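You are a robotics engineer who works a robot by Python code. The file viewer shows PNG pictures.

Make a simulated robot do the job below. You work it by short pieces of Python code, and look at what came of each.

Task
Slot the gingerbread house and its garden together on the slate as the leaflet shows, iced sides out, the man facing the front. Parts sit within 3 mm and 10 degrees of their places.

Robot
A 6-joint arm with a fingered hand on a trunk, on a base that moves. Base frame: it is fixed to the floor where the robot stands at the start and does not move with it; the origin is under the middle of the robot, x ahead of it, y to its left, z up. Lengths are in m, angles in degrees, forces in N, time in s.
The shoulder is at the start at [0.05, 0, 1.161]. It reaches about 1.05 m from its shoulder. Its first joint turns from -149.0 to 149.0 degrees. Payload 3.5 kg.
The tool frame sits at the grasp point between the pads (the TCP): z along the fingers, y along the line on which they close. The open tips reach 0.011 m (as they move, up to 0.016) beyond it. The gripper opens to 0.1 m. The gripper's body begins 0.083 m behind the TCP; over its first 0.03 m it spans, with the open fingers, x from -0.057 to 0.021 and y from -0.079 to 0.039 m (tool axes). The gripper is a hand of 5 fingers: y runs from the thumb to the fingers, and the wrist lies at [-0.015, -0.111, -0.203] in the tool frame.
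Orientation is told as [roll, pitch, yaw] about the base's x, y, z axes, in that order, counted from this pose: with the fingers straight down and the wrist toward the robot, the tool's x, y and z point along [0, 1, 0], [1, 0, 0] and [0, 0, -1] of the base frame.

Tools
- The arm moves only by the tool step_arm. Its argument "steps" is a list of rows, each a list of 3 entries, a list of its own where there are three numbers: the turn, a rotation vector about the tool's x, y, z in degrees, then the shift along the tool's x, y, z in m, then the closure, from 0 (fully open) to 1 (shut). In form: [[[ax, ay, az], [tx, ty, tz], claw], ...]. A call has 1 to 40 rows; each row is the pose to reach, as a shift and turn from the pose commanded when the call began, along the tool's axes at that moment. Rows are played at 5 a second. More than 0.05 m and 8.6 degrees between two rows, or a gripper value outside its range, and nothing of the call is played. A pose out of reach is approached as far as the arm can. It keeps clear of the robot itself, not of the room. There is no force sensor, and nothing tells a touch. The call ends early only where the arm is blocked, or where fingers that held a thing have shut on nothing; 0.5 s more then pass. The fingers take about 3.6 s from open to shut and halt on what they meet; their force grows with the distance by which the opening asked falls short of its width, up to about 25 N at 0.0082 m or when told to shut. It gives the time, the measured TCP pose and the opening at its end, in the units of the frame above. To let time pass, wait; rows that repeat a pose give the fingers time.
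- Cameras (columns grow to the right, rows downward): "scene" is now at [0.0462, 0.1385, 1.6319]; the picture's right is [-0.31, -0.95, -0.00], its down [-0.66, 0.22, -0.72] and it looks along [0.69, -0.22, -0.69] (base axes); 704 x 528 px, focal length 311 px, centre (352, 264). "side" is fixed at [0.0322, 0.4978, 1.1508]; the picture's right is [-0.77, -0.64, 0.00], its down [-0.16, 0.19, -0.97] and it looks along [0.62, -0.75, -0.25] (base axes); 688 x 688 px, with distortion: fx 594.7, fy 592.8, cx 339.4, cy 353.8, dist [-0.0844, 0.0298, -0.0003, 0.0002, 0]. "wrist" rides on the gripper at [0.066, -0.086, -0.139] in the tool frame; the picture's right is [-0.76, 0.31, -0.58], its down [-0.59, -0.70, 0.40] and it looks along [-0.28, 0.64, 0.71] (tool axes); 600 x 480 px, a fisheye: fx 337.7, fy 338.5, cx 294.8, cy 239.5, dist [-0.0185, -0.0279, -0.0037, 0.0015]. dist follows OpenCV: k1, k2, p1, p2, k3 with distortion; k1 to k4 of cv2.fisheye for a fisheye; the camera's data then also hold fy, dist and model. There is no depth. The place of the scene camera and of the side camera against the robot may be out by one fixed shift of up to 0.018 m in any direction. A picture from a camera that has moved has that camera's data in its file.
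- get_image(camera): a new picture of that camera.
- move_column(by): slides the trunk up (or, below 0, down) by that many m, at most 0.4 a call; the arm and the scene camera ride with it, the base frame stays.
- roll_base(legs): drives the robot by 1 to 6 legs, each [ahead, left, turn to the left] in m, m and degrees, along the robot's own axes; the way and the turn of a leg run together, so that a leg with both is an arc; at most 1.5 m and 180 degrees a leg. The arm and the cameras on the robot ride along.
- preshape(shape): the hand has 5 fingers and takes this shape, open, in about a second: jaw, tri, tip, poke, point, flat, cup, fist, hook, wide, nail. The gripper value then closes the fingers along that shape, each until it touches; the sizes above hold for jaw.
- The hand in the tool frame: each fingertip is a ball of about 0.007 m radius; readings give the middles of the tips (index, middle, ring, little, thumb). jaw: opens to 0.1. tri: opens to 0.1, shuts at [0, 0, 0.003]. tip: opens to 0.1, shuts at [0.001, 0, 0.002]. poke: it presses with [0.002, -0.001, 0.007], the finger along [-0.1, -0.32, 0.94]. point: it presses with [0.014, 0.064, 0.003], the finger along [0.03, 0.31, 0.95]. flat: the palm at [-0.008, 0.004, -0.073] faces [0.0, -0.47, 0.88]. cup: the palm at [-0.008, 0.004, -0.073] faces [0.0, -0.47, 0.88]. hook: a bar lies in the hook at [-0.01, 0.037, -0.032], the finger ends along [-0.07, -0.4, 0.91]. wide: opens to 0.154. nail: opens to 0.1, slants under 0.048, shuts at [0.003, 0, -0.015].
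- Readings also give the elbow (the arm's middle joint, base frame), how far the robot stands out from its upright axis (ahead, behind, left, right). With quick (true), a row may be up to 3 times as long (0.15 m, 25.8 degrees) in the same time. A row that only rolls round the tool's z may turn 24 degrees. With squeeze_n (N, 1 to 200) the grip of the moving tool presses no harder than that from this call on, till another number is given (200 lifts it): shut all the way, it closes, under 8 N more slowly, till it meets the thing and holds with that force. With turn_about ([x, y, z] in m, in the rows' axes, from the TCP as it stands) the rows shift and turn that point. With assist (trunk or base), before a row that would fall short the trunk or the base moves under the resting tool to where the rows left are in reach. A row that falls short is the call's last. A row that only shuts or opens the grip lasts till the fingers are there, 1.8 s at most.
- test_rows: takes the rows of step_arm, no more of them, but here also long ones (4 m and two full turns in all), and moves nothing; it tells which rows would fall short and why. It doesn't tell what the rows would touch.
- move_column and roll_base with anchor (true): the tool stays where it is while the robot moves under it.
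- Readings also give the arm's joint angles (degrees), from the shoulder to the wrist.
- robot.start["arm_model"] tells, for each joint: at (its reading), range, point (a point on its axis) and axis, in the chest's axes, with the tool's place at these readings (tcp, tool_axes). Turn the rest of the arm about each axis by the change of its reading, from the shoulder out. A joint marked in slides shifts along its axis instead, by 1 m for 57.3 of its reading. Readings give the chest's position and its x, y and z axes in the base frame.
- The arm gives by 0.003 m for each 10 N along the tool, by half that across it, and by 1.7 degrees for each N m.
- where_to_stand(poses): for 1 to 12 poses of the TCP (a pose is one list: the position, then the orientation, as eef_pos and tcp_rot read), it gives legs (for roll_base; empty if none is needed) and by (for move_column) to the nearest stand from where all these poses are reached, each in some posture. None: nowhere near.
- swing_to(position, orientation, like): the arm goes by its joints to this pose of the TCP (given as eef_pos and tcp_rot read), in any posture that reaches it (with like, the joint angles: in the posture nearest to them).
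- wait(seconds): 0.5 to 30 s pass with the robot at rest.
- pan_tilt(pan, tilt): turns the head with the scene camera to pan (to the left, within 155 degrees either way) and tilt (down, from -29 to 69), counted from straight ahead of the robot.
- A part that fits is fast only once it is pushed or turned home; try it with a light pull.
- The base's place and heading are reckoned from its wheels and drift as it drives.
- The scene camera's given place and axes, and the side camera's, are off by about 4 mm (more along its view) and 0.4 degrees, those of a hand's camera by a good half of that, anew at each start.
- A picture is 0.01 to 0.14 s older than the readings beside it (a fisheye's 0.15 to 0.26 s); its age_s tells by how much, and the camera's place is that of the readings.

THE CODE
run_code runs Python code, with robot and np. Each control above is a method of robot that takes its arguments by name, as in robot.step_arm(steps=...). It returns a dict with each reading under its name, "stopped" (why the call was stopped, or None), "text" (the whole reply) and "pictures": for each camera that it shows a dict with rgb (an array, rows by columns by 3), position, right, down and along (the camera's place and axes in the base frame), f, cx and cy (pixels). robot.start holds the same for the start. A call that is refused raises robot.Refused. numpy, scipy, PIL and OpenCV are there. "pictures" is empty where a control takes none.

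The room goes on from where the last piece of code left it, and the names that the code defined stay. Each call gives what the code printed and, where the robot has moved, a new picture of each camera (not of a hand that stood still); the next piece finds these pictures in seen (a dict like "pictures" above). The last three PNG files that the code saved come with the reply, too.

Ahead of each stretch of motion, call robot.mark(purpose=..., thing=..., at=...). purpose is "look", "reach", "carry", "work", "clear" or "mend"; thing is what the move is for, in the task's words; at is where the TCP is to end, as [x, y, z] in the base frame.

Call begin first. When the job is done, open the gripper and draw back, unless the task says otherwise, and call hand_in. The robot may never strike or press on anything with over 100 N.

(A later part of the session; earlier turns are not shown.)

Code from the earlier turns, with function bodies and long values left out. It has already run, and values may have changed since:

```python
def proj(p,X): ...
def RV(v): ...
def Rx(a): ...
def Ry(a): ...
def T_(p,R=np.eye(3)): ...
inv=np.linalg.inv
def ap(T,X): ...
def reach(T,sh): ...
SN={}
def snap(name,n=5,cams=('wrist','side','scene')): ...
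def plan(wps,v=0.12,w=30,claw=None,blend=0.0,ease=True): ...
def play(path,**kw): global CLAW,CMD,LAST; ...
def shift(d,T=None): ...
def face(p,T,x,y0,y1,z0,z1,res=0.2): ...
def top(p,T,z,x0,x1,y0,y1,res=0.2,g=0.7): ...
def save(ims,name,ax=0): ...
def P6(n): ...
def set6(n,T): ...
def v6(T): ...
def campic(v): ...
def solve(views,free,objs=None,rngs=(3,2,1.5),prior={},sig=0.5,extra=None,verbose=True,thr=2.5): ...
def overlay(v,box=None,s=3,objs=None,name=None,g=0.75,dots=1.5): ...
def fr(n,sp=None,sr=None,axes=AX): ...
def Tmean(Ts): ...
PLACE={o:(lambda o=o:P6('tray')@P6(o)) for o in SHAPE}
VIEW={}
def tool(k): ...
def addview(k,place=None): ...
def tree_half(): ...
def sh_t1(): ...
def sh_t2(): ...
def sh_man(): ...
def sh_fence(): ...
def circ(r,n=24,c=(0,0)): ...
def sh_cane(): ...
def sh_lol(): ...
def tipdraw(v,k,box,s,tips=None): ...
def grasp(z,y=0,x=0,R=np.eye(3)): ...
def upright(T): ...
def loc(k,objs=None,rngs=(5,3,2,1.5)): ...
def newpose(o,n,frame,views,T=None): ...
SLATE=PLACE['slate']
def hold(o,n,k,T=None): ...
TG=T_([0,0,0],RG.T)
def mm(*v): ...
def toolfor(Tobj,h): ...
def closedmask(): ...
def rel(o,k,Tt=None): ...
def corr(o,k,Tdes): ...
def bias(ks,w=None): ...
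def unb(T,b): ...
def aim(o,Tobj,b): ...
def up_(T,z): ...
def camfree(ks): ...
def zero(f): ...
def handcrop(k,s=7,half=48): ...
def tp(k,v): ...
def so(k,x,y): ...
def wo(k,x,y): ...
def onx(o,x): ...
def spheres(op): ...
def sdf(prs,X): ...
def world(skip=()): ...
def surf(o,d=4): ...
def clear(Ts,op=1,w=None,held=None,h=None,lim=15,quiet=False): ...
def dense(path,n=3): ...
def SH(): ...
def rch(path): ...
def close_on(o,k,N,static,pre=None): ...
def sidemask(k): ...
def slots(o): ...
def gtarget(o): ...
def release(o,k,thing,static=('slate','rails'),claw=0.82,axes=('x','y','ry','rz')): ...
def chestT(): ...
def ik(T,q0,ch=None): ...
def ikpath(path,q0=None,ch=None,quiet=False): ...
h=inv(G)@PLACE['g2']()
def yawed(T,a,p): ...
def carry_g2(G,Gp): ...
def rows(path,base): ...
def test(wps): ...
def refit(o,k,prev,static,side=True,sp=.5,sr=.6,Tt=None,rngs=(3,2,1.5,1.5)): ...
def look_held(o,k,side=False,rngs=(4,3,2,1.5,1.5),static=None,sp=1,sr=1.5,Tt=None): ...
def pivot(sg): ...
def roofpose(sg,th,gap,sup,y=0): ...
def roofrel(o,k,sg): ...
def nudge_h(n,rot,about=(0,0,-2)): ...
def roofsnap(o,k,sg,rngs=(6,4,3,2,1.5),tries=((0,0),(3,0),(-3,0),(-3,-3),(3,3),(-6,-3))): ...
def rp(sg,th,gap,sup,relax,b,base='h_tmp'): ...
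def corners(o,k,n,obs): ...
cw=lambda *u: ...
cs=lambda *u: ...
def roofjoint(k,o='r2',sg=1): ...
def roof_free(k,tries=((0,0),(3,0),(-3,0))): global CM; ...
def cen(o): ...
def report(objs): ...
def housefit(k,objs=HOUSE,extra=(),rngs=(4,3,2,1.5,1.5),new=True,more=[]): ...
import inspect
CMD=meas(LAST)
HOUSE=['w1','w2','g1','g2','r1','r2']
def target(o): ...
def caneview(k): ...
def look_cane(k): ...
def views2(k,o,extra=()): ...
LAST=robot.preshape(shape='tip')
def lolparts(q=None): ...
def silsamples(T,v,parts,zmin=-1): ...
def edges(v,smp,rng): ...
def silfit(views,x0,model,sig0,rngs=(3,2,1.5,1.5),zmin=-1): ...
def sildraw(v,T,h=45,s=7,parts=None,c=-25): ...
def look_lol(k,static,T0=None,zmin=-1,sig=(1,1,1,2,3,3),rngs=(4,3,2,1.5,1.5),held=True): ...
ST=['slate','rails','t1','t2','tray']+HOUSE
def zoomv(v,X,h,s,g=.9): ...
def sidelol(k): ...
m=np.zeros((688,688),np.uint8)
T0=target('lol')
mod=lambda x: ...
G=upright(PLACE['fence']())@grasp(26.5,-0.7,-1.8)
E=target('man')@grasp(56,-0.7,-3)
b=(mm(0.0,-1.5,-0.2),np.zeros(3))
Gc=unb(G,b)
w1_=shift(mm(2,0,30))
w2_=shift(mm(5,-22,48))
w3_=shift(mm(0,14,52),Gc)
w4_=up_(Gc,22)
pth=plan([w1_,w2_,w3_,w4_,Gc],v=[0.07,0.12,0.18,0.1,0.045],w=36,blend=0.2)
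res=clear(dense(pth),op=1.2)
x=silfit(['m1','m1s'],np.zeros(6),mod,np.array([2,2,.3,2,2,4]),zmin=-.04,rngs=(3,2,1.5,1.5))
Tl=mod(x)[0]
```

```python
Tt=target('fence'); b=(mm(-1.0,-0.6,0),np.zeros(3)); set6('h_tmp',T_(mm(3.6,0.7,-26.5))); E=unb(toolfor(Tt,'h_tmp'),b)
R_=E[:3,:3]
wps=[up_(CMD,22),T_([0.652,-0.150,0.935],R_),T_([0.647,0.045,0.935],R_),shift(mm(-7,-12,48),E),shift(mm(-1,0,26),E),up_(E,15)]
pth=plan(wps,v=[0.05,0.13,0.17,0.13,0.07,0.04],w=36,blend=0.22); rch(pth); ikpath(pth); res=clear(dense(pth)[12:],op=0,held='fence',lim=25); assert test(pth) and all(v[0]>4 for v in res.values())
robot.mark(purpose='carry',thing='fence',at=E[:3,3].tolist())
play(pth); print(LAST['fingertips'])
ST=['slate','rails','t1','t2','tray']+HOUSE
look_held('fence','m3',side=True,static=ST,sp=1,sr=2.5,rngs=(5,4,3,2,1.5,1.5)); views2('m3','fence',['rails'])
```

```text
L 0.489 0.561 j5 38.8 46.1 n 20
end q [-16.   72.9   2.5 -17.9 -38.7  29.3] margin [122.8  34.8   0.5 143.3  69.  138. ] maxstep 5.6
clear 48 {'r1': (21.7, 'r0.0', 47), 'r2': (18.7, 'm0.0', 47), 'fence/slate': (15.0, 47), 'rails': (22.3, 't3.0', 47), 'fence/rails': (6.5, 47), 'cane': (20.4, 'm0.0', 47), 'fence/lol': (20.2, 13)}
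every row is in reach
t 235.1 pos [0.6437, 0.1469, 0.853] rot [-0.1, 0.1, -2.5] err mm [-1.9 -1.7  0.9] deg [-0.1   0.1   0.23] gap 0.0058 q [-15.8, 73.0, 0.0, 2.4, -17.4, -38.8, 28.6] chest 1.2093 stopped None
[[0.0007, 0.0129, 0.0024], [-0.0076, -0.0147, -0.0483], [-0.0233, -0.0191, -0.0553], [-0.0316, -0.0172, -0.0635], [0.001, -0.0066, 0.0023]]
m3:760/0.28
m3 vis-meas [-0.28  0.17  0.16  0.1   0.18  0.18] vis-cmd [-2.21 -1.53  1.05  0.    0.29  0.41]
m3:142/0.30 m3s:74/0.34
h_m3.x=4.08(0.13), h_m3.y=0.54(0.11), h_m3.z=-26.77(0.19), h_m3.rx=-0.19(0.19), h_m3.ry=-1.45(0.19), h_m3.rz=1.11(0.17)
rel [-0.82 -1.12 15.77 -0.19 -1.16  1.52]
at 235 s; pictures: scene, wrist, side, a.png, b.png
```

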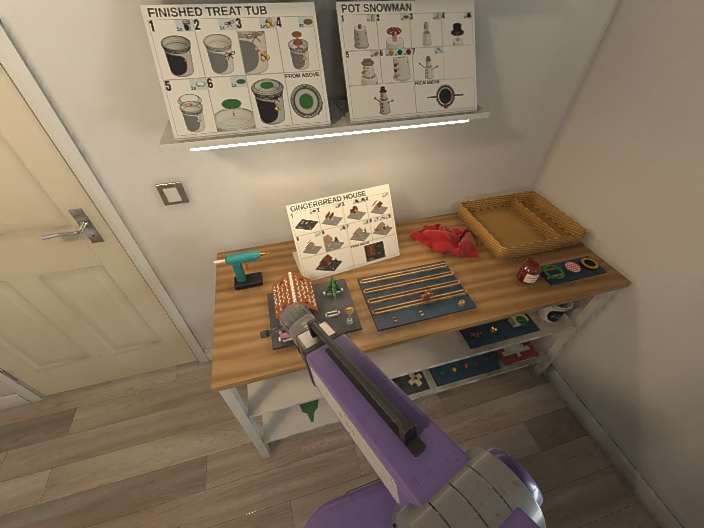

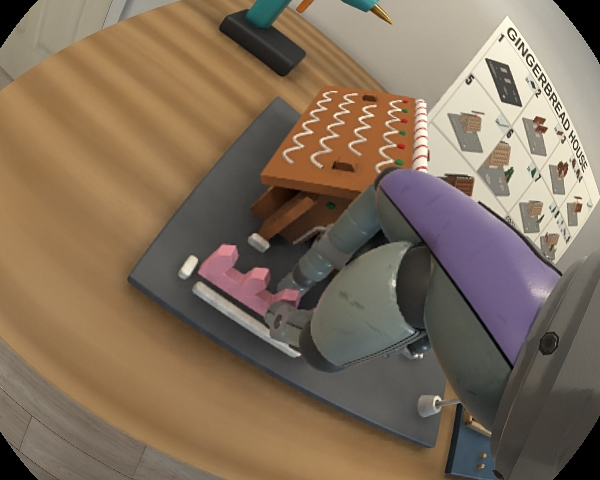

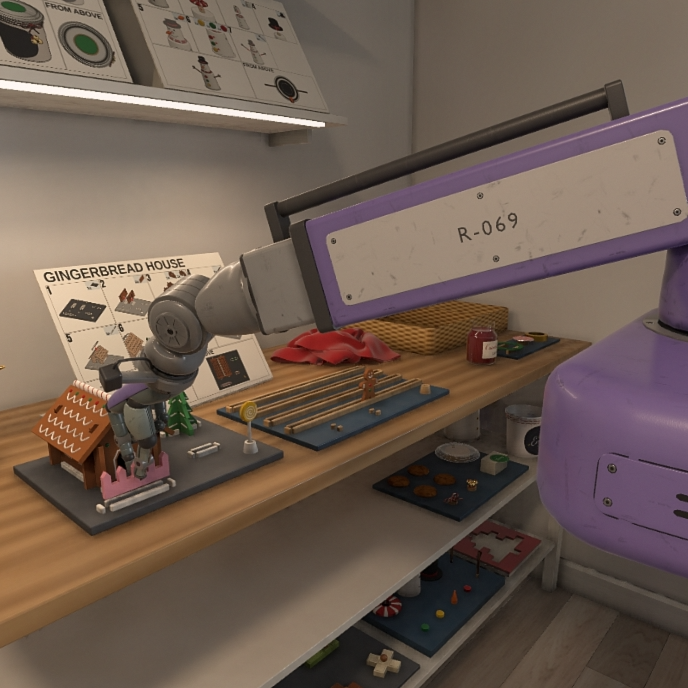

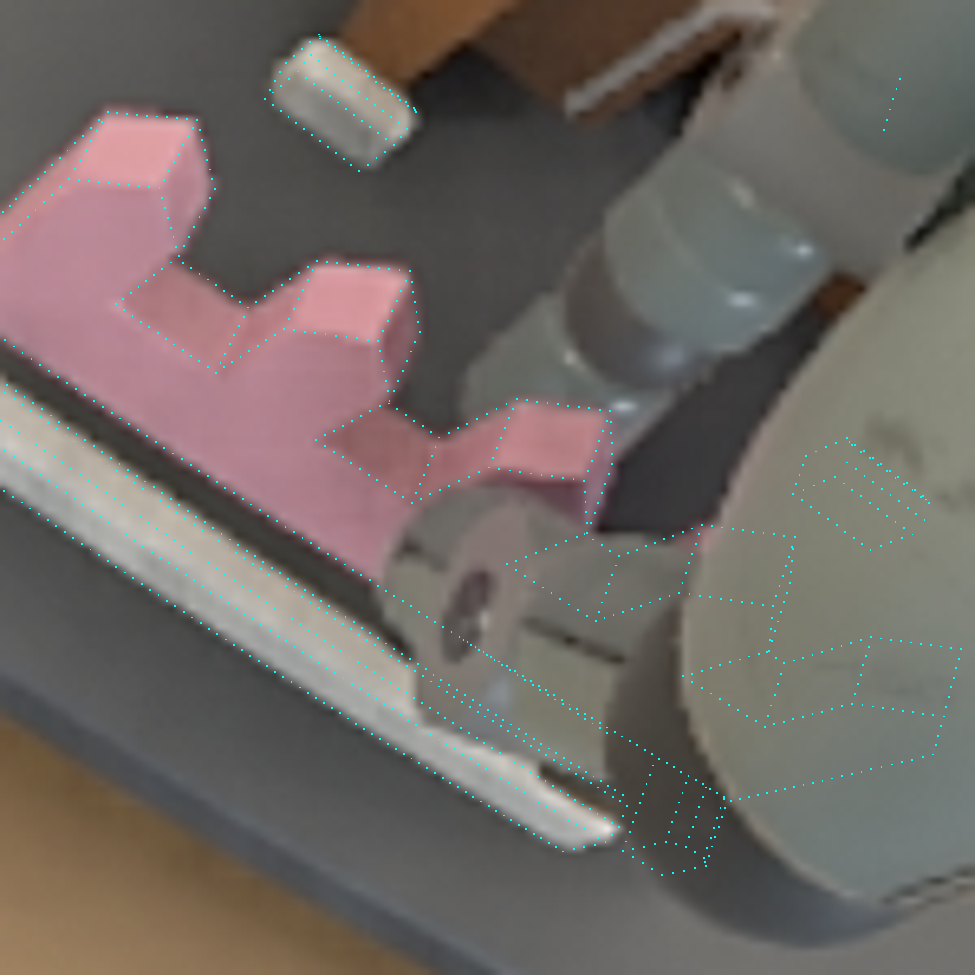

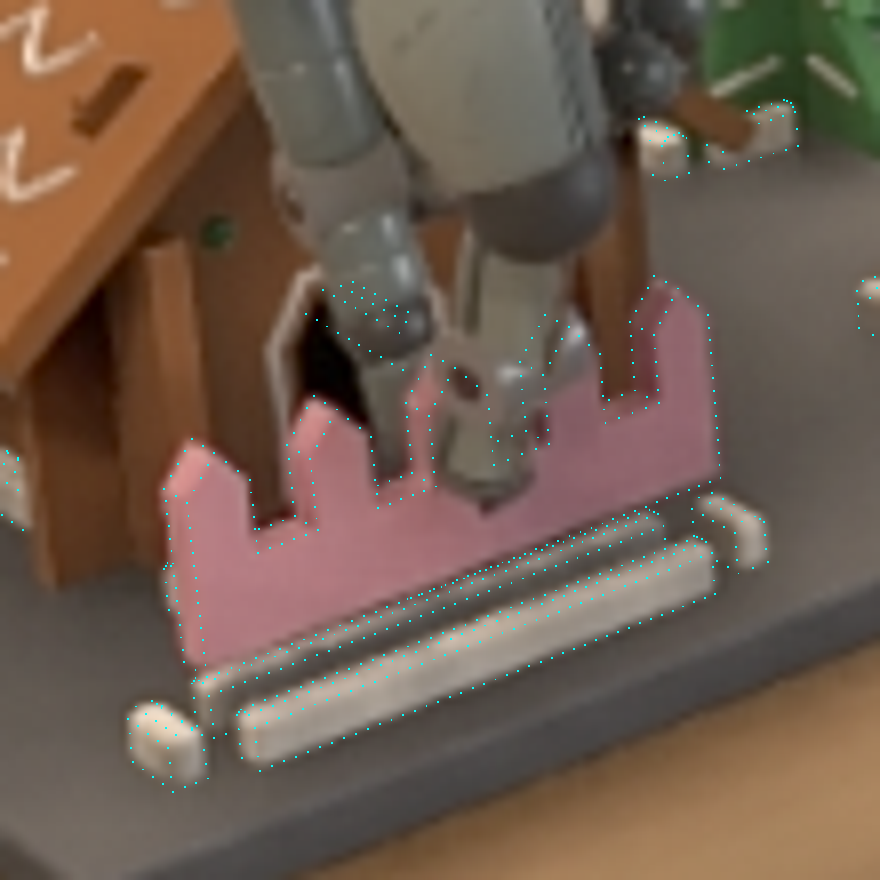

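```python
b=bias(['m3']); b=(b[0]*0.8+mm(-1.0,-1.0,0)*0.2,b[1]); E=aim('fence',Tt@T_([0,0,0],Ry(-0.6)),b)
pth=plan([up_(E,12),up_(E,0.0)],v=[0.012,0.014],w=8,blend=0.08); res=clear([E],op=1.2,lim=25); assert test(pth)
play(pth); print(LAST['fingertips'])
look_held('fence','m4',side=True,static=ST,sp=.7,sr=1.5); views2('m4','fence',['rails'])
```

```text
clear 1 {'w1': (21.3, 'i1.0', 0), 'r1': (15.7, 'palm', 0), 'r2': (12.8, 'm0.0', 0), 'slate': (15.8, 'i3.0', 0), 'rails': (8.4, 'i3.0', 0), 'cane': (17.1, 'm0.0', 0)}
every row is in reach
t 236.8 pos [0.6435, 0.1463, 0.8391] rot [0.0, 0.5, -4.0] err mm [-3.  -3.3  2.5] deg [-0.19 -0.05  0.24] gap 0.0058 q [-16.1, 71.6, 0.0, 2.8, -19.0, -38.4, 31.5] chest 1.2094 stopped None
[[0.0007, 0.0129, 0.0024], [-0.0076, -0.0147, -0.0483], [-0.0233, -0.0191, -0.0553], [-0.0316, -0.0172, -0.0635], [-0.0001, -0.0055, 0.0017]]
m4:783/0.31
m4 vis-meas [ 0.97  1.54 -0.61  0.04  0.21  0.16] vis-cmd [-2.04 -1.74  1.91 -0.15  0.16  0.4 ]
m4:126/0.30 m4s:56/0.21
h_m4.x=4.27(0.19), h_m4.y=1.66(0.13), h_m4.z=-25.30(0.22), h_m4.rx=3.63(0.20), h_m4.ry=-1.94(0.29), h_m4.rz=0.72(0.19)
rel [ 0.24  0.73  2.53  3.67 -1.22 -0.39]
at 237 s; pictures: scene, wrist, side, a.png, b.png
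```

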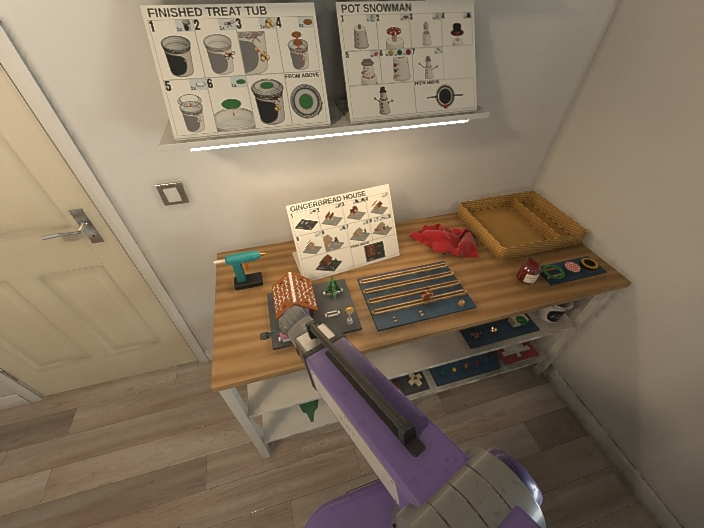

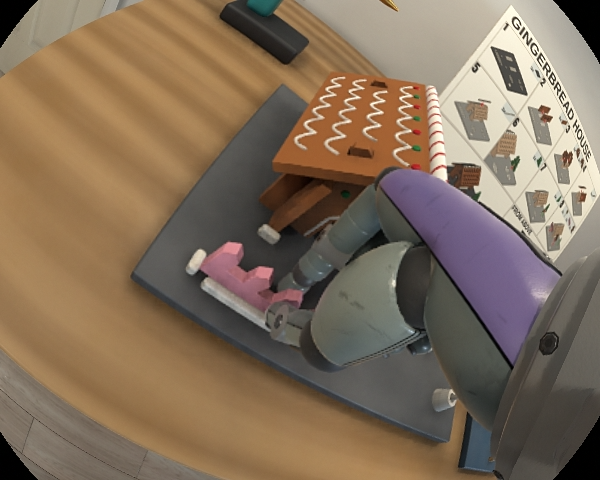

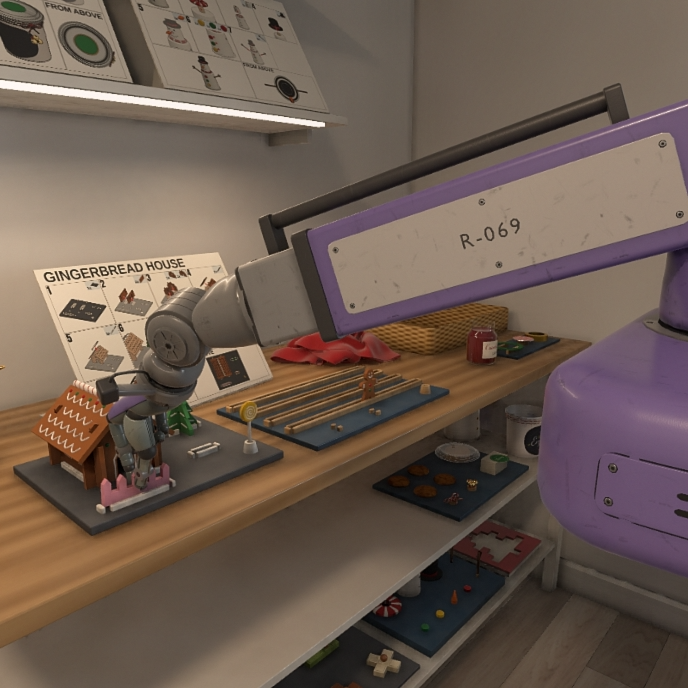

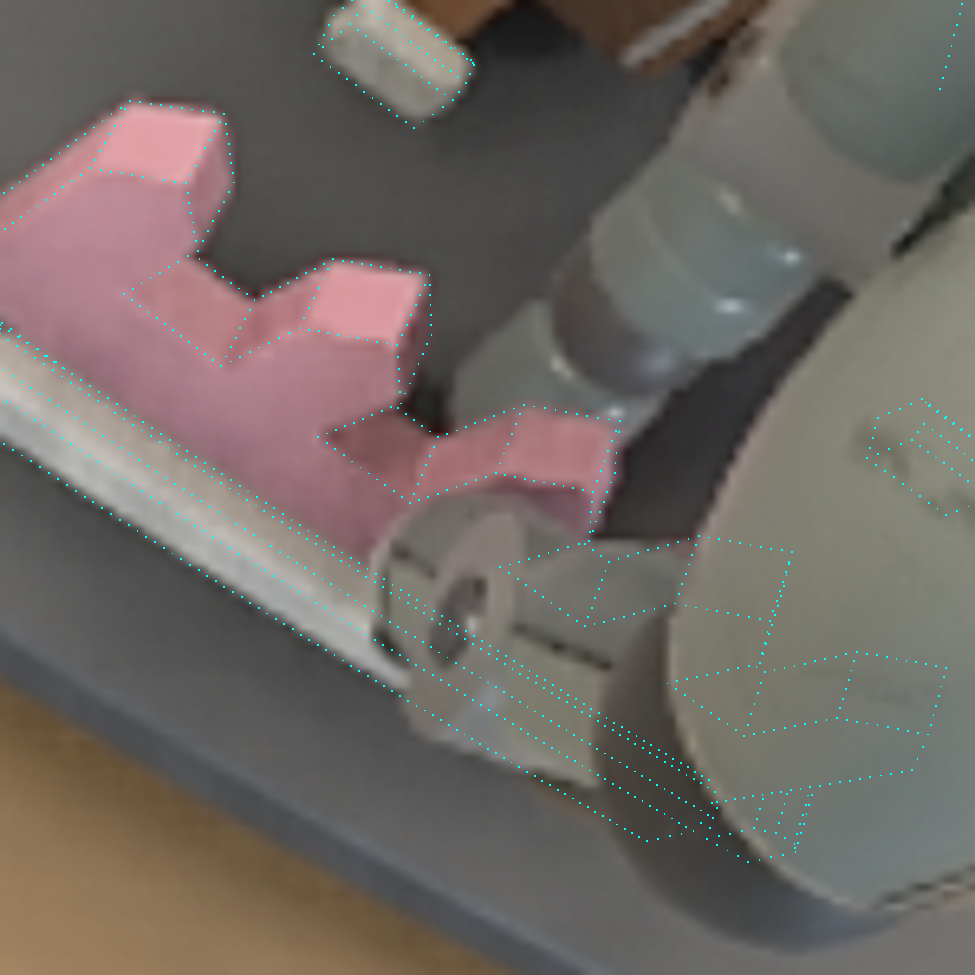

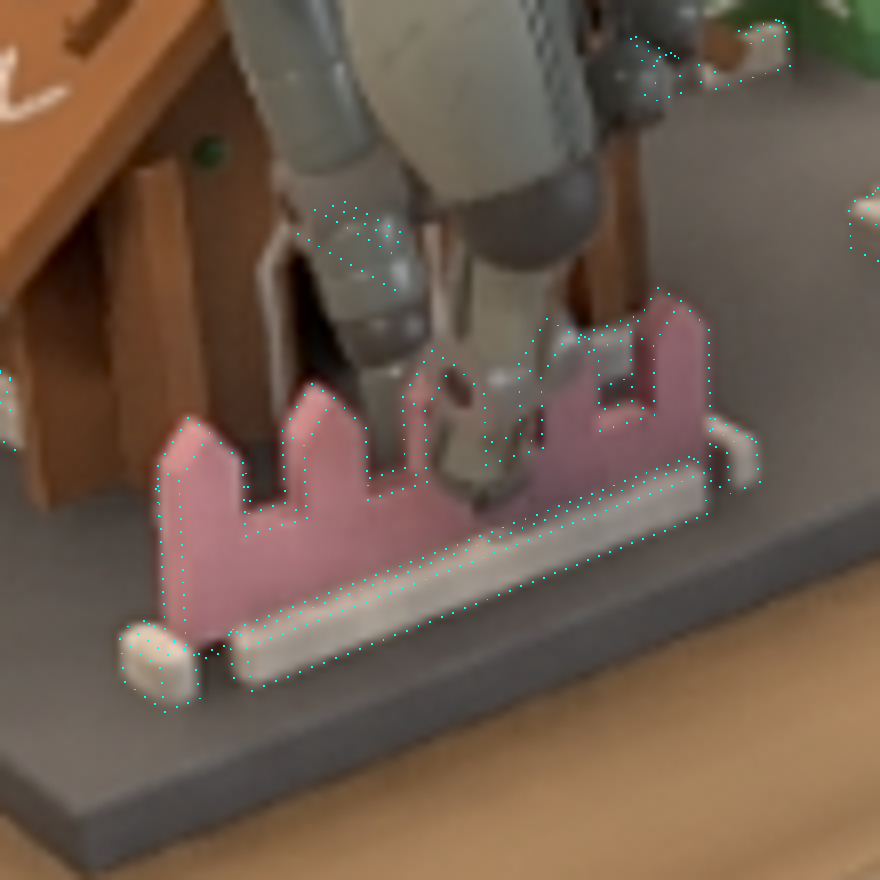

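```python
ims=[face(campic(k),Tt,-3.3,62,-62,-6,42,res=0.1) for k in ['m4s','m4','m3s']]
save(ims,'a.png')
save([top(campic(k),Tt,7,-15,15,62,-62,res=0.1) for k in ['h1','h4','h6','j3']],'b.png')
set6('h_tmp',P6('h_m4')); VIEW['m4s']['objs']['fence']=lambda:tool('m4')@TG@P6('h_tmp')
sd=solve(['m4s'],{**fr('h_tmp',1,2,['y','z','rx'])},objs=['fence'],rngs=(3,2,1.5,1.5)); print(rel('fence','m4s'))
```

```text
m4s:57/0.19
[ 0.25  1.    2.78  4.1  -1.22 -0.39]
at 237 s; pictures: a.png, b.png
```

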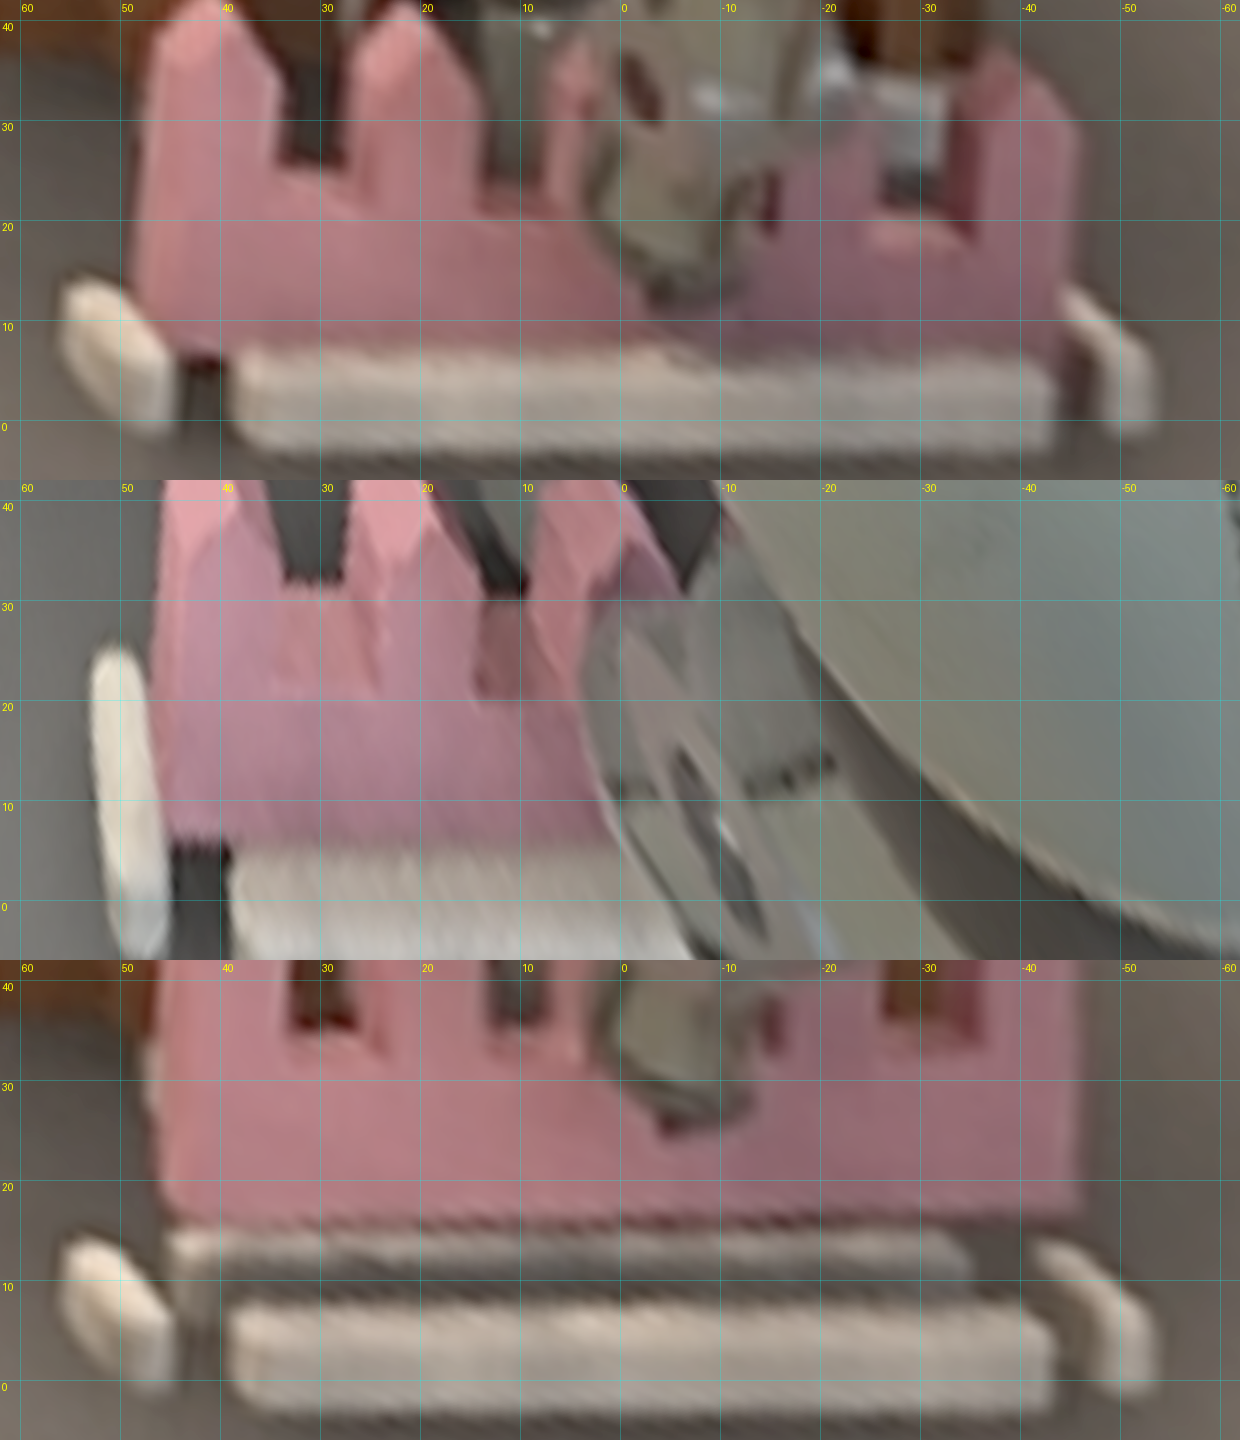

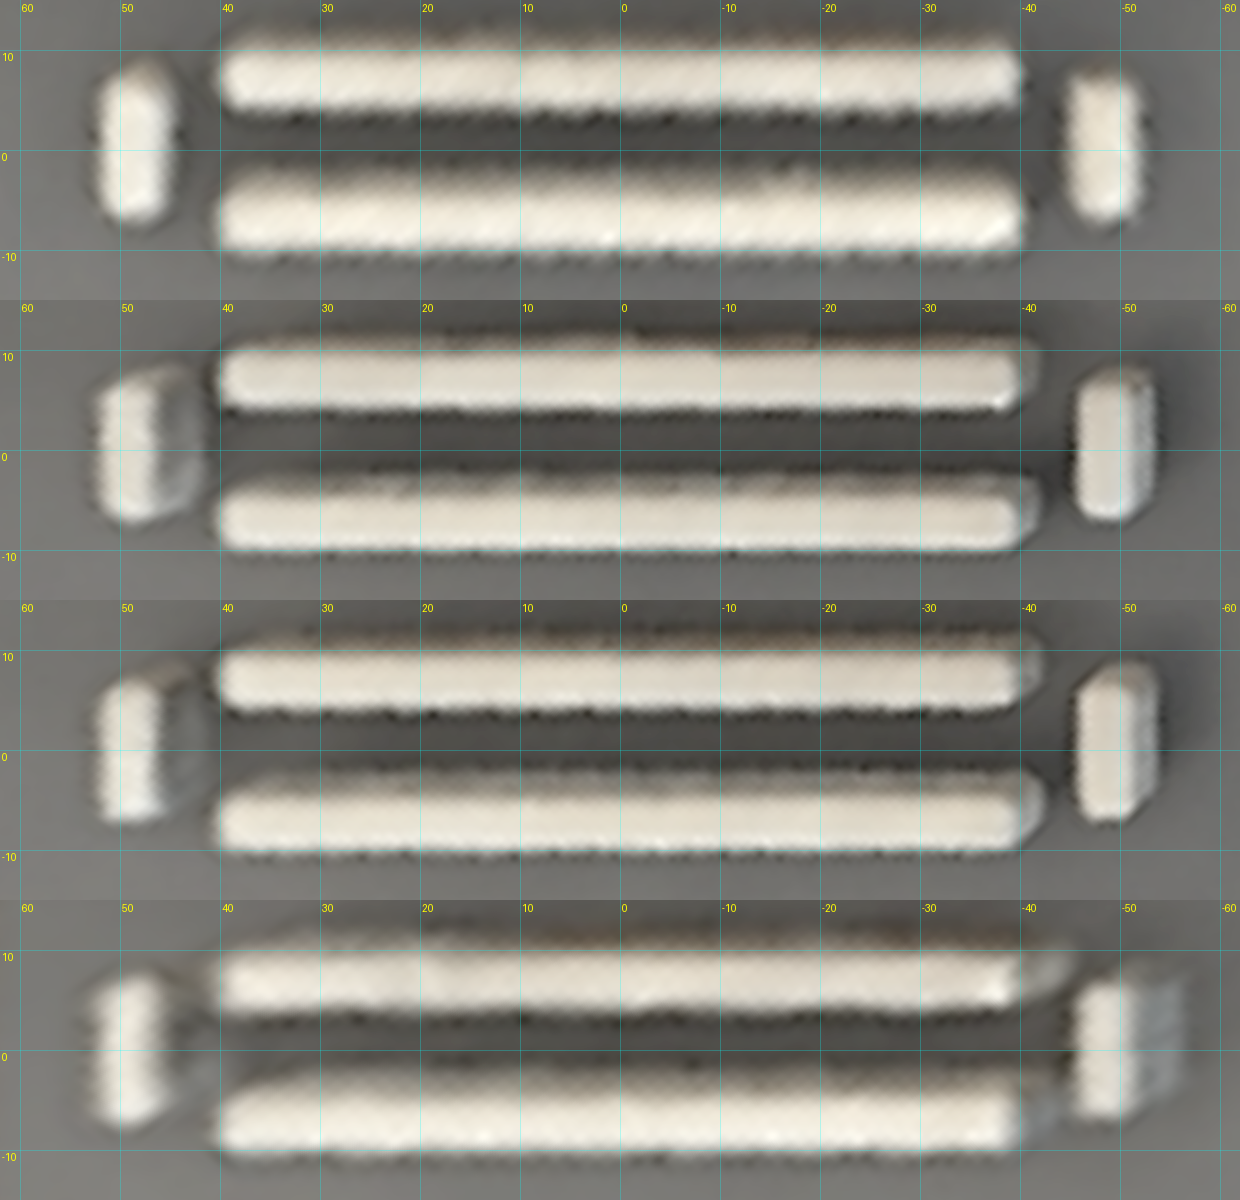

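```python
set6('h_m4',Tmean([P6('h_m4'),P6('h_tmp')])); hold('fence','h_m4','m4')
b=bias(['m3','m4']); b=(b[0]*[1,1,0]+mm(0,0,0.7),b[1])
A_=aim('fence',Tt@T_(mm(0,-0.1,3.0),Ry(-1)@Rx(3.4)),b); E=aim('fence',Tt@T_(mm(0,-0.1,0.1),Ry(-1)),b)
print((A_[:3,3]-CMD[:3,3])*1000,(E[:3,3]-CMD[:3,3])*1000)
pth=plan([A_,E],v=[0.005,0.006],w=5,blend=0.05); res=clear([E],op=1.2,lim=25); assert test(pth)
robot.mark(purpose='mend',thing='fence',at=E[:3,3].tolist())
play(pth); print(LAST['fingertips'])
look_held('fence','m5',side=True,static=ST,sp=1,sr=2.5); views2('m5','fence',['rails'])
save([face(campic(k),Tt,-3.3,62,-62,-6,42,res=0.1) for k in ['m5s','m5']],'a.png')
```

```text
[-0.0867 -0.8758  1.5774] [-0.0159  0.6269 -1.2753]
clear 1 {'w1': (20.6, 'i1.0', 0), 'r1': (15.4, 'palm', 0), 'r2': (13.2, 'm0.0', 0), 'slate': (14.5, 'i3.0', 0), 'rails': (7.2, 'i3.0', 0), 'cane': (19.2, 'm0.0', 0)}
every row is in reach
t 238.3 pos [0.6449, 0.1492, 0.8364] rot [-3.7, 0.6, -4.0] err mm [-1.6 -1.   1.1] deg [ 0.06 -0.07 -0.02] gap 0.0056 q [-17.5, 71.7, 0.0, 3.1, -24.1, -40.6, 34.4] chest 1.2099 stopped None
[[0.0007, 0.0129, 0.0024], [-0.0076, -0.0147, -0.0483], [-0.0233, -0.0191, -0.0553], [-0.0316, -0.0172, -0.0635], [0.0012, -0.0064, 0.003]]
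m5:873/0.29
m5 vis-meas [ 0.72 -0.69 -0.67  0.6   0.23  0.1 ] vis-cmd [-0.87 -1.7   0.42  0.66  0.16  0.07]
m5:115/0.38 m5s:51/0.21
h_m5.x=4.28(0.27), h_m5.y=1.34(0.16), h_m5.z=-25.71(0.25), h_m5.rx=2.25(0.25), h_m5.ry=-2.36(0.48), h_m5.rz=0.57(0.24)
rel [ 1.25 -0.29 -0.69 -0.86 -1.46 -0.47]
at 238 s; pictures: scene, wrist, side, b.png, a.png
```

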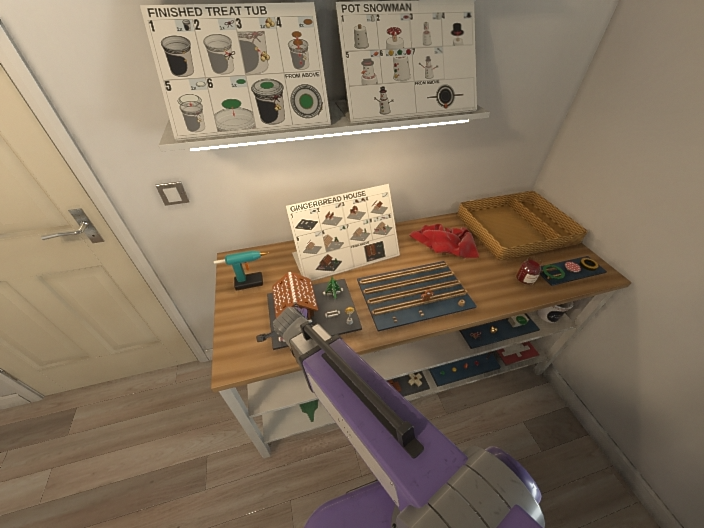

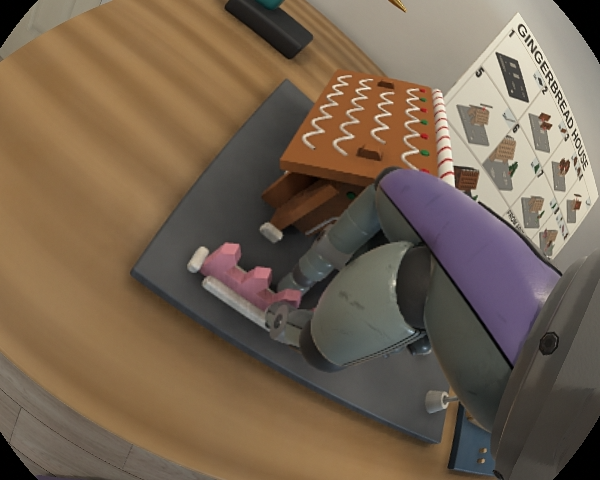

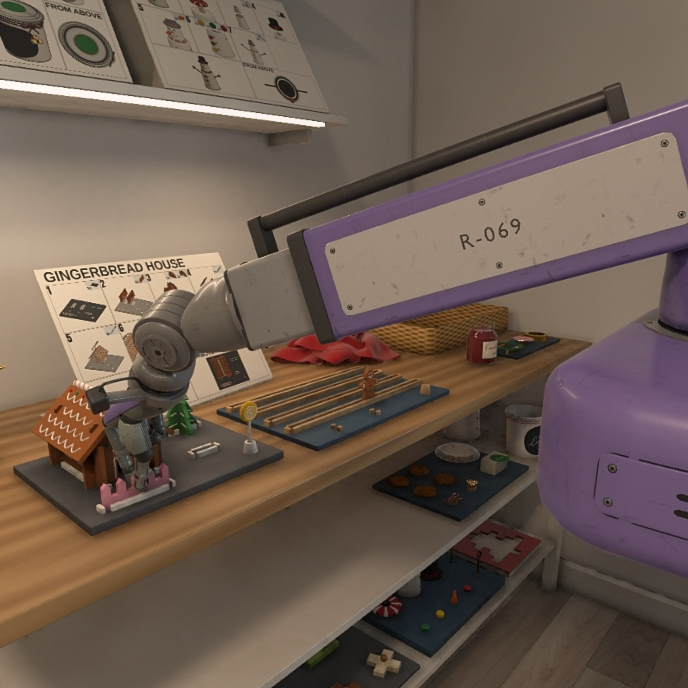

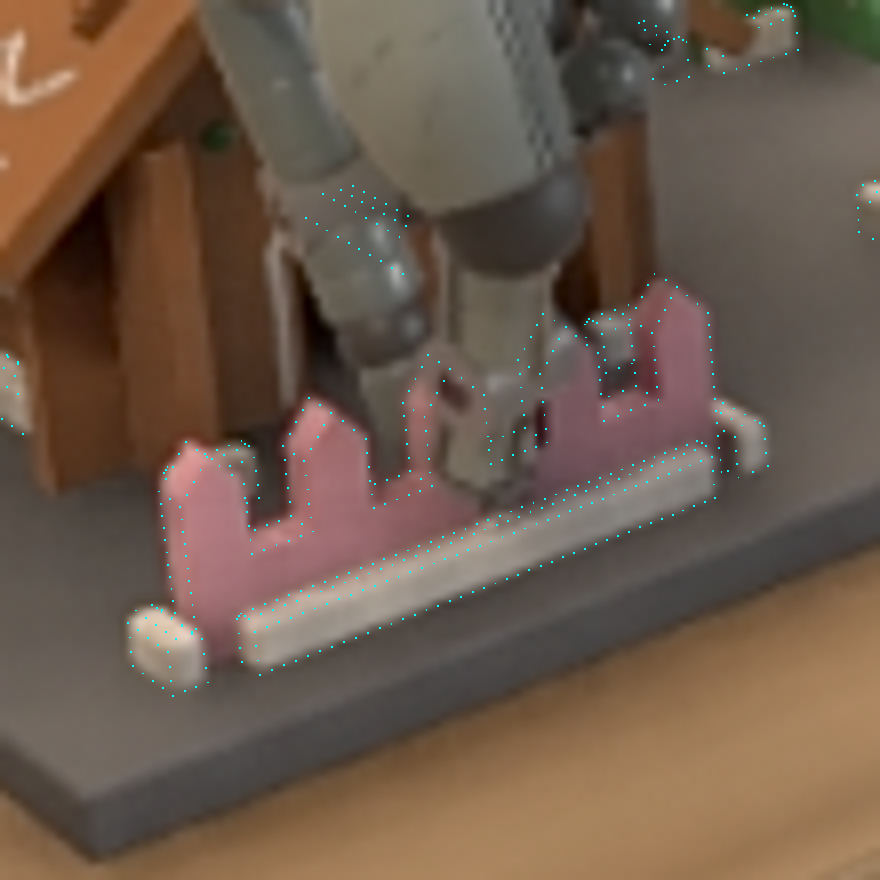

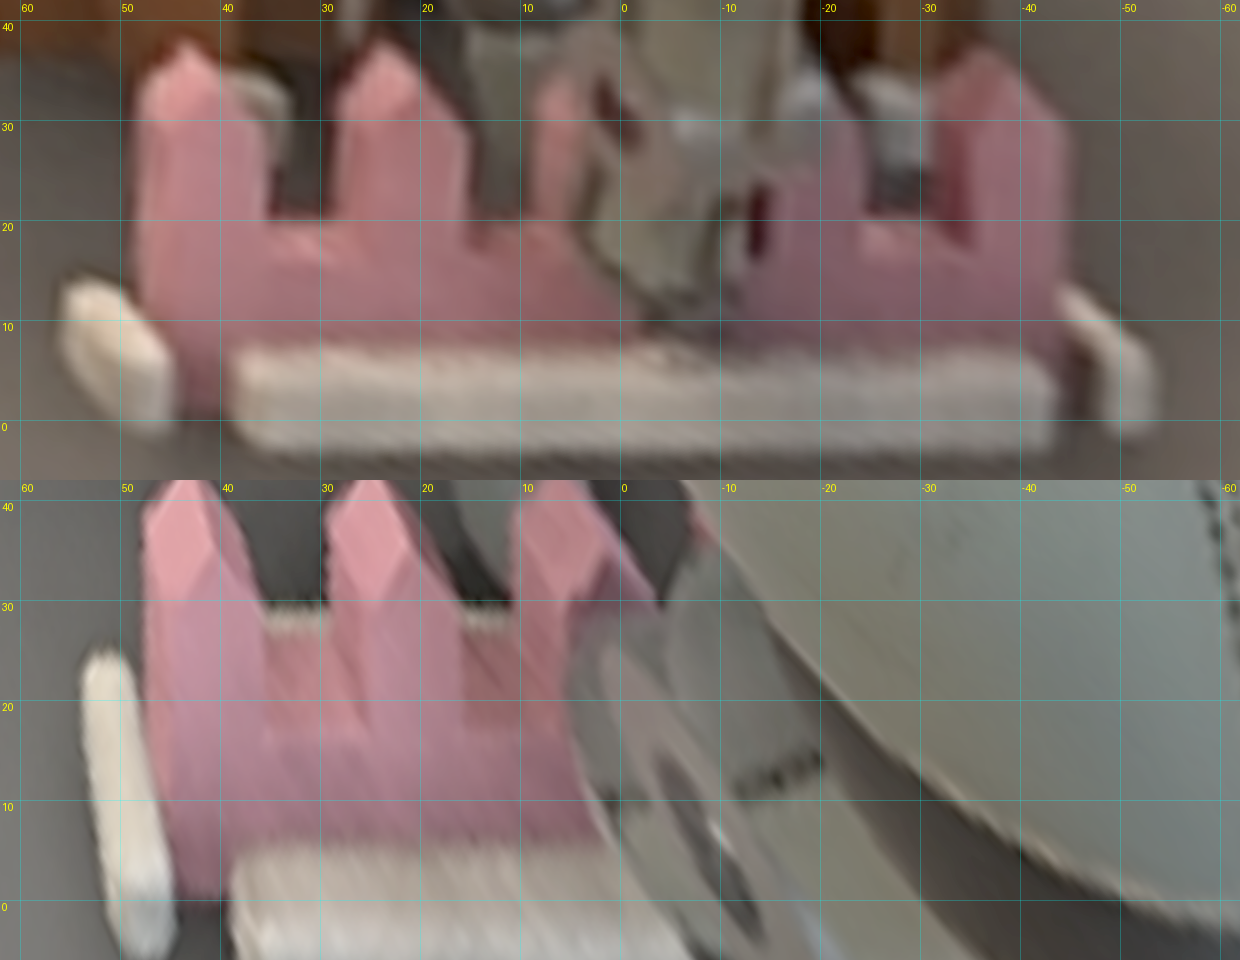

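```python
release('fence','m6','fence',static=ST,claw=0.8,axes=('x','y','z','rx','ry','rz'))
r_=rel('fence','m6'); assert abs(r_[:3]).max()<2 and abs(r_[3:]).max()<3
G=upright(PLACE['man']())@grasp(56.5,-0.7,-2.0)
b=(mm(-0.6,-1.7,0.2),np.zeros(3)); Gc=unb(G,b); R_=Gc[:3,:3]
wps=[shift(mm(0.5,0,26)),T_([0.640,0.120,0.925],Tmean([CMD,CMD,CMD,Gc])[:3,:3]),T_([0.647,-0.04,0.930],Tmean([CMD,Gc,Gc,Gc])[:3,:3]),shift(mm(0,14,56),Gc),up_(Gc,24),Gc]
pth=plan(wps,v=[0.07,0.13,0.2,0.2,0.1,0.045],w=36,blend=0.2); rch(pth); ikpath(pth); res=clear(dense(pth),op=1.2,lim=25); assert test(pth) and all(v[0]>0.5 for v in res.values())
robot.mark(purpose='reach',thing='gingerbread man',at=G[:3,3].tolist())
play(pth); print(LAST['fingertips'])
snap('n1'); addview('n1'); VIEW['n1s']['mask']=sidemask('n1'); loc('n1',objs=['tray','slate','rails','man'])
print((ap(inv(PLACE['man']())@tool('n1'),SN['n1']['tips'])*1000).round(1))
overlay('n1',(180,220,380,400),5.5,objs=['man'],name='a.png')
```

```text
t 240.0 pos [0.6449, 0.1491, 0.8359] rot [-3.7, 0.6, -4.0] err mm [-1.6 -1.1  0.6] deg [ 0.06 -0.07 -0.02] gap 0.02 q [-17.5, 71.7, 0.0, 3.1, -24.1, -40.6, 34.4] chest 1.2099 stopped None
[[0.0002, 0.0163, 0.0042], [-0.0076, -0.0119, -0.0325], [-0.0241, -0.0174, -0.0409], [-0.0333, -0.0158, -0.0504], [-0.0001, -0.0184, 0.0025]]
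m6:823/0.25
m6 vis-meas [ 0.54 -0.98 -0.77 -0.11  0.03  0.09] vis-cmd [-1.05 -2.08 -0.19 -0.05 -0.04  0.07]
m6:127/0.38 m6s:51/0.21
placed [ 0.4  -0.04 -0.35 -0.54 -0.6   0.21]
L 0.489 0.611 j5 41.4 50.6 n 21
end q [ 35.4  76.5   7.6  26.4 -47.3 -45.6] margin [111.6  34.3   0.5 137.6  64.4 126.4] maxstep 7.3
clear 63 {'w1': (20.6, 'i1.0', 0), 'r1': (15.8, 'palm', 0), 'r2': (13.7, 'm0.0', 0), 'slate': (16.8, 'i3.0', 0), 'rails': (9.3, 'i3.0', 0), 'man': (4.7, 'i3.0', 58), 'fence': (4.2, 'i3.0', 0), 'cane': (19.0, 'm0.0', 1)}
every row is in reach
t 244.6 pos [0.6469, -0.3356, 0.8633] rot [0.0, 0.2, -2.9] err mm [-1.9 -2.3 -1.4] deg [ 0.01  0.2  -0.14] gap 0.02 q [35.5, 76.6, 0.0, 7.5, 26.2, -47.4, -45.7] chest 1.2082 stopped None
[[0.0002, 0.0163, 0.0042], [-0.0076, -0.0119, -0.0325], [-0.0241, -0.016, -0.0413], [-0.033, -0.016, -0.049], [-0.0001, -0.0184, 0.0025]]
n1:630/0.24
n1 vis-meas [-0.1   0.48  1.84 -0.   -0.06  0.24] vis-cmd [-2.05 -1.82  0.47  0.01  0.14  0.1 ]
[[ 12.8  -0.7  52.5]
 [-15.2  -8.5  89.3]
 [-19.3 -25.   98.1]
 [-19.3 -33.9 105.8]
 [-21.8  -1.   54.3]]
at 245 s; pictures: scene, wrist, side, a.png
```

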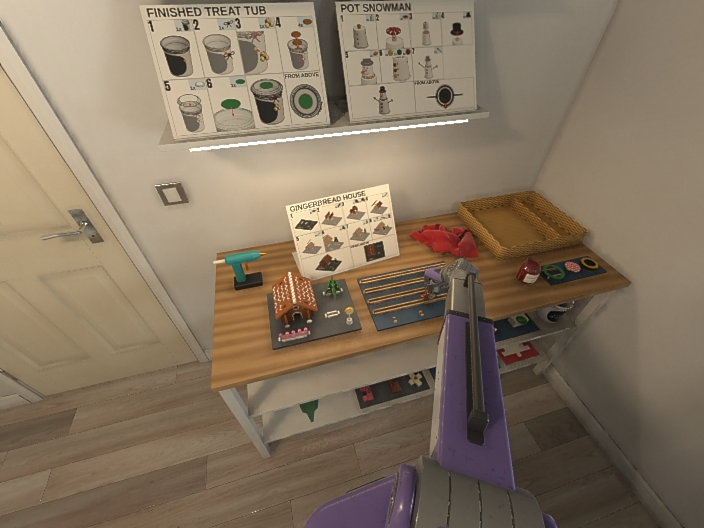

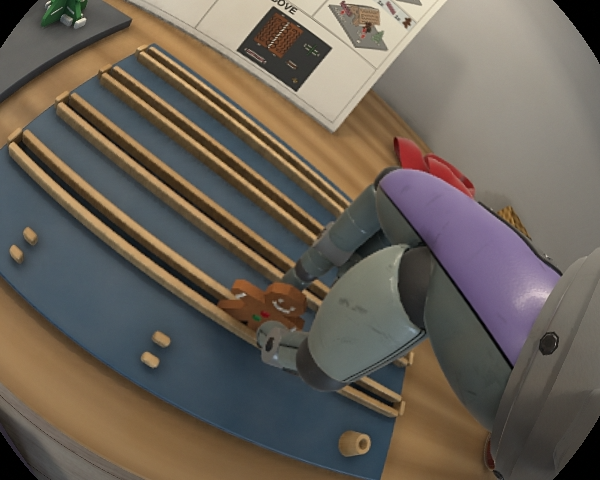

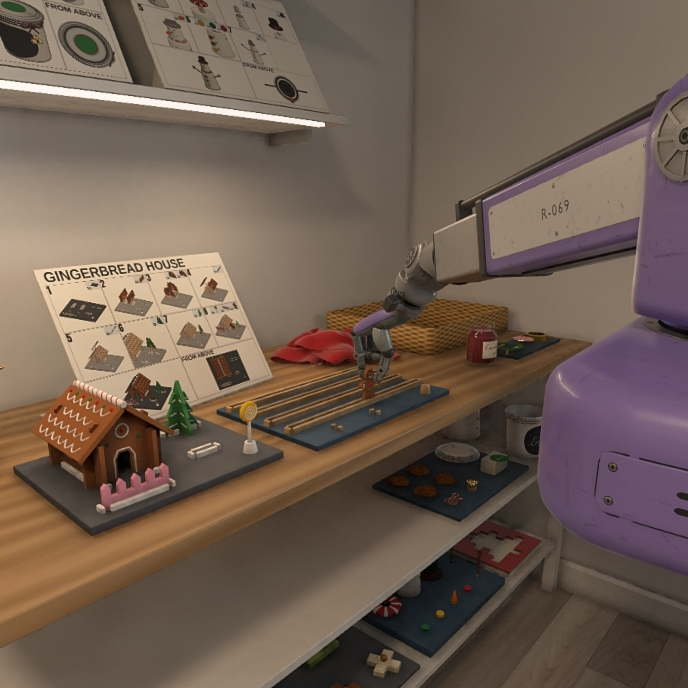

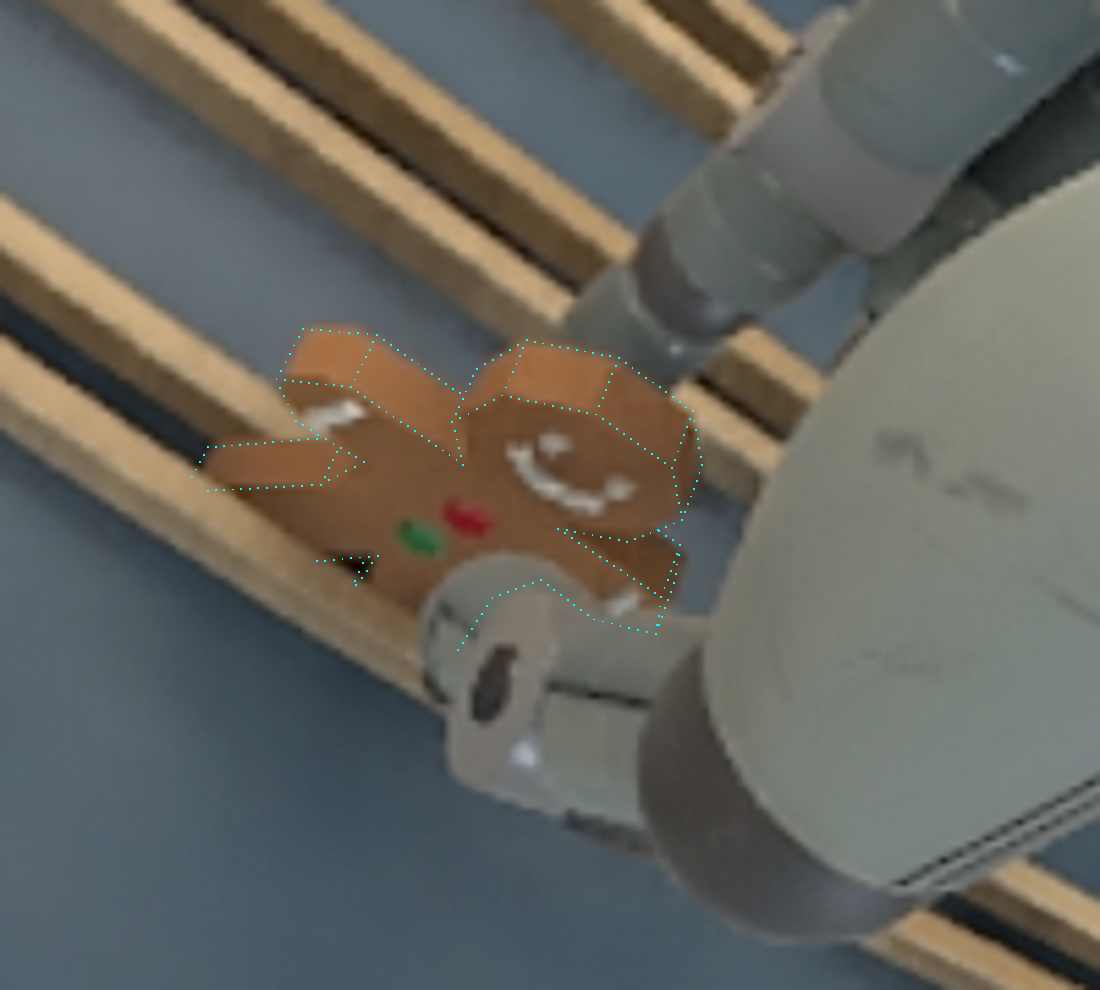

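```python
close_on('man','n2',6,['tray','slate','rails'],pre=mm(1.2,0,0))
h=v6(P6('h_n2')); assert abs(h[0]-2.5)<3 and abs(h[2]+56.5)<3 and abs(h[3:]).max()<5 and LAST['finger_gap']<0.012
Tt=target('man'); b=(mm(-1.0,-1.0,0),np.zeros(3)); set6('h_tmp',T_(mm(4.5,0.5,-56.7))); E=unb(toolfor(Tt,'h_tmp'),b)
wps=[up_(CMD,22),shift(mm(8,24,48)),shift(mm(0,-30,48),E),up_(E,27),up_(E,15)]
pth=plan(wps,v=[0.05,0.12,0.19,0.09,0.04],w=36,blend=0.22); rch(pth); ikpath(pth); res=clear(dense(pth)[12:],op=0,held='man',lim=30); assert test(pth) and all(v[0]>4 for v in res.values())
robot.mark(purpose='carry',thing='gingerbread man',at=E[:3,3].tolist())
play(pth); print(LAST['fingertips'])
ST=['slate','rails','t1','t2','tray','fence']+HOUSE
look_held('man','n3',side=True,static=ST,sp=1.5,sr=2.5,rngs=(6,4,3,2,1.5,1.5)); views2('n3','man',['rails'])
```

```text
t 246.7 pos [0.6486, -0.3358, 0.8642] rot [0.0, 0.2, -2.9] err mm [-1.4 -2.5 -0.5] deg [ 0.01  0.2  -0.14] gap 0.0132 q [35.5, 76.7, 0.0, 7.5, 26.1, -47.5, -45.5] chest 1.2082 stopped None
[[0.0009, 0.0153, 0.0022], [-0.0096, -0.0107, -0.0329], [-0.0238, -0.0175, -0.0424], [-0.0335, -0.0163, -0.0503], [0.0012, -0.0059, 0.0031]]
n2:546/0.17
n2 vis-meas [-0.51  0.99  0.67 -0.16 -0.13  0.01] vis-cmd [-1.95 -1.51  0.19 -0.15  0.07 -0.13]
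n2:83/0.37
h_n2.x=3.41(0.40), h_n2.y=-0.15(0.32), h_n2.z=-55.38(0.84), h_n2.rx=-1.42(0.26), h_n2.ry=1.45(0.29), h_n2.rz=1.79(0.49)
moved [ 1.19 -0.82  1.11 -1.56  1.51  1.65]
Traceback (most recent call last):
  File "code114", line 2, in <module>
    h=v6(P6('h_n2')); assert abs(h[0]-2.5)<3 and abs(h[2]+56.5)<3 and abs(h[3:]).max()<5 and LAST['finger_gap']<0.012
                             ^^^^^^^^^^^^^^^^^^^^^^^^^^^^^^^^^^^^^^^^^^^^^^^^^^^^^^^^^^^^^^^^^^^^^^^^^^^^^^^^^^^^^^^^
AssertionError
at 247 s; pictures: scene, wrist, side
```

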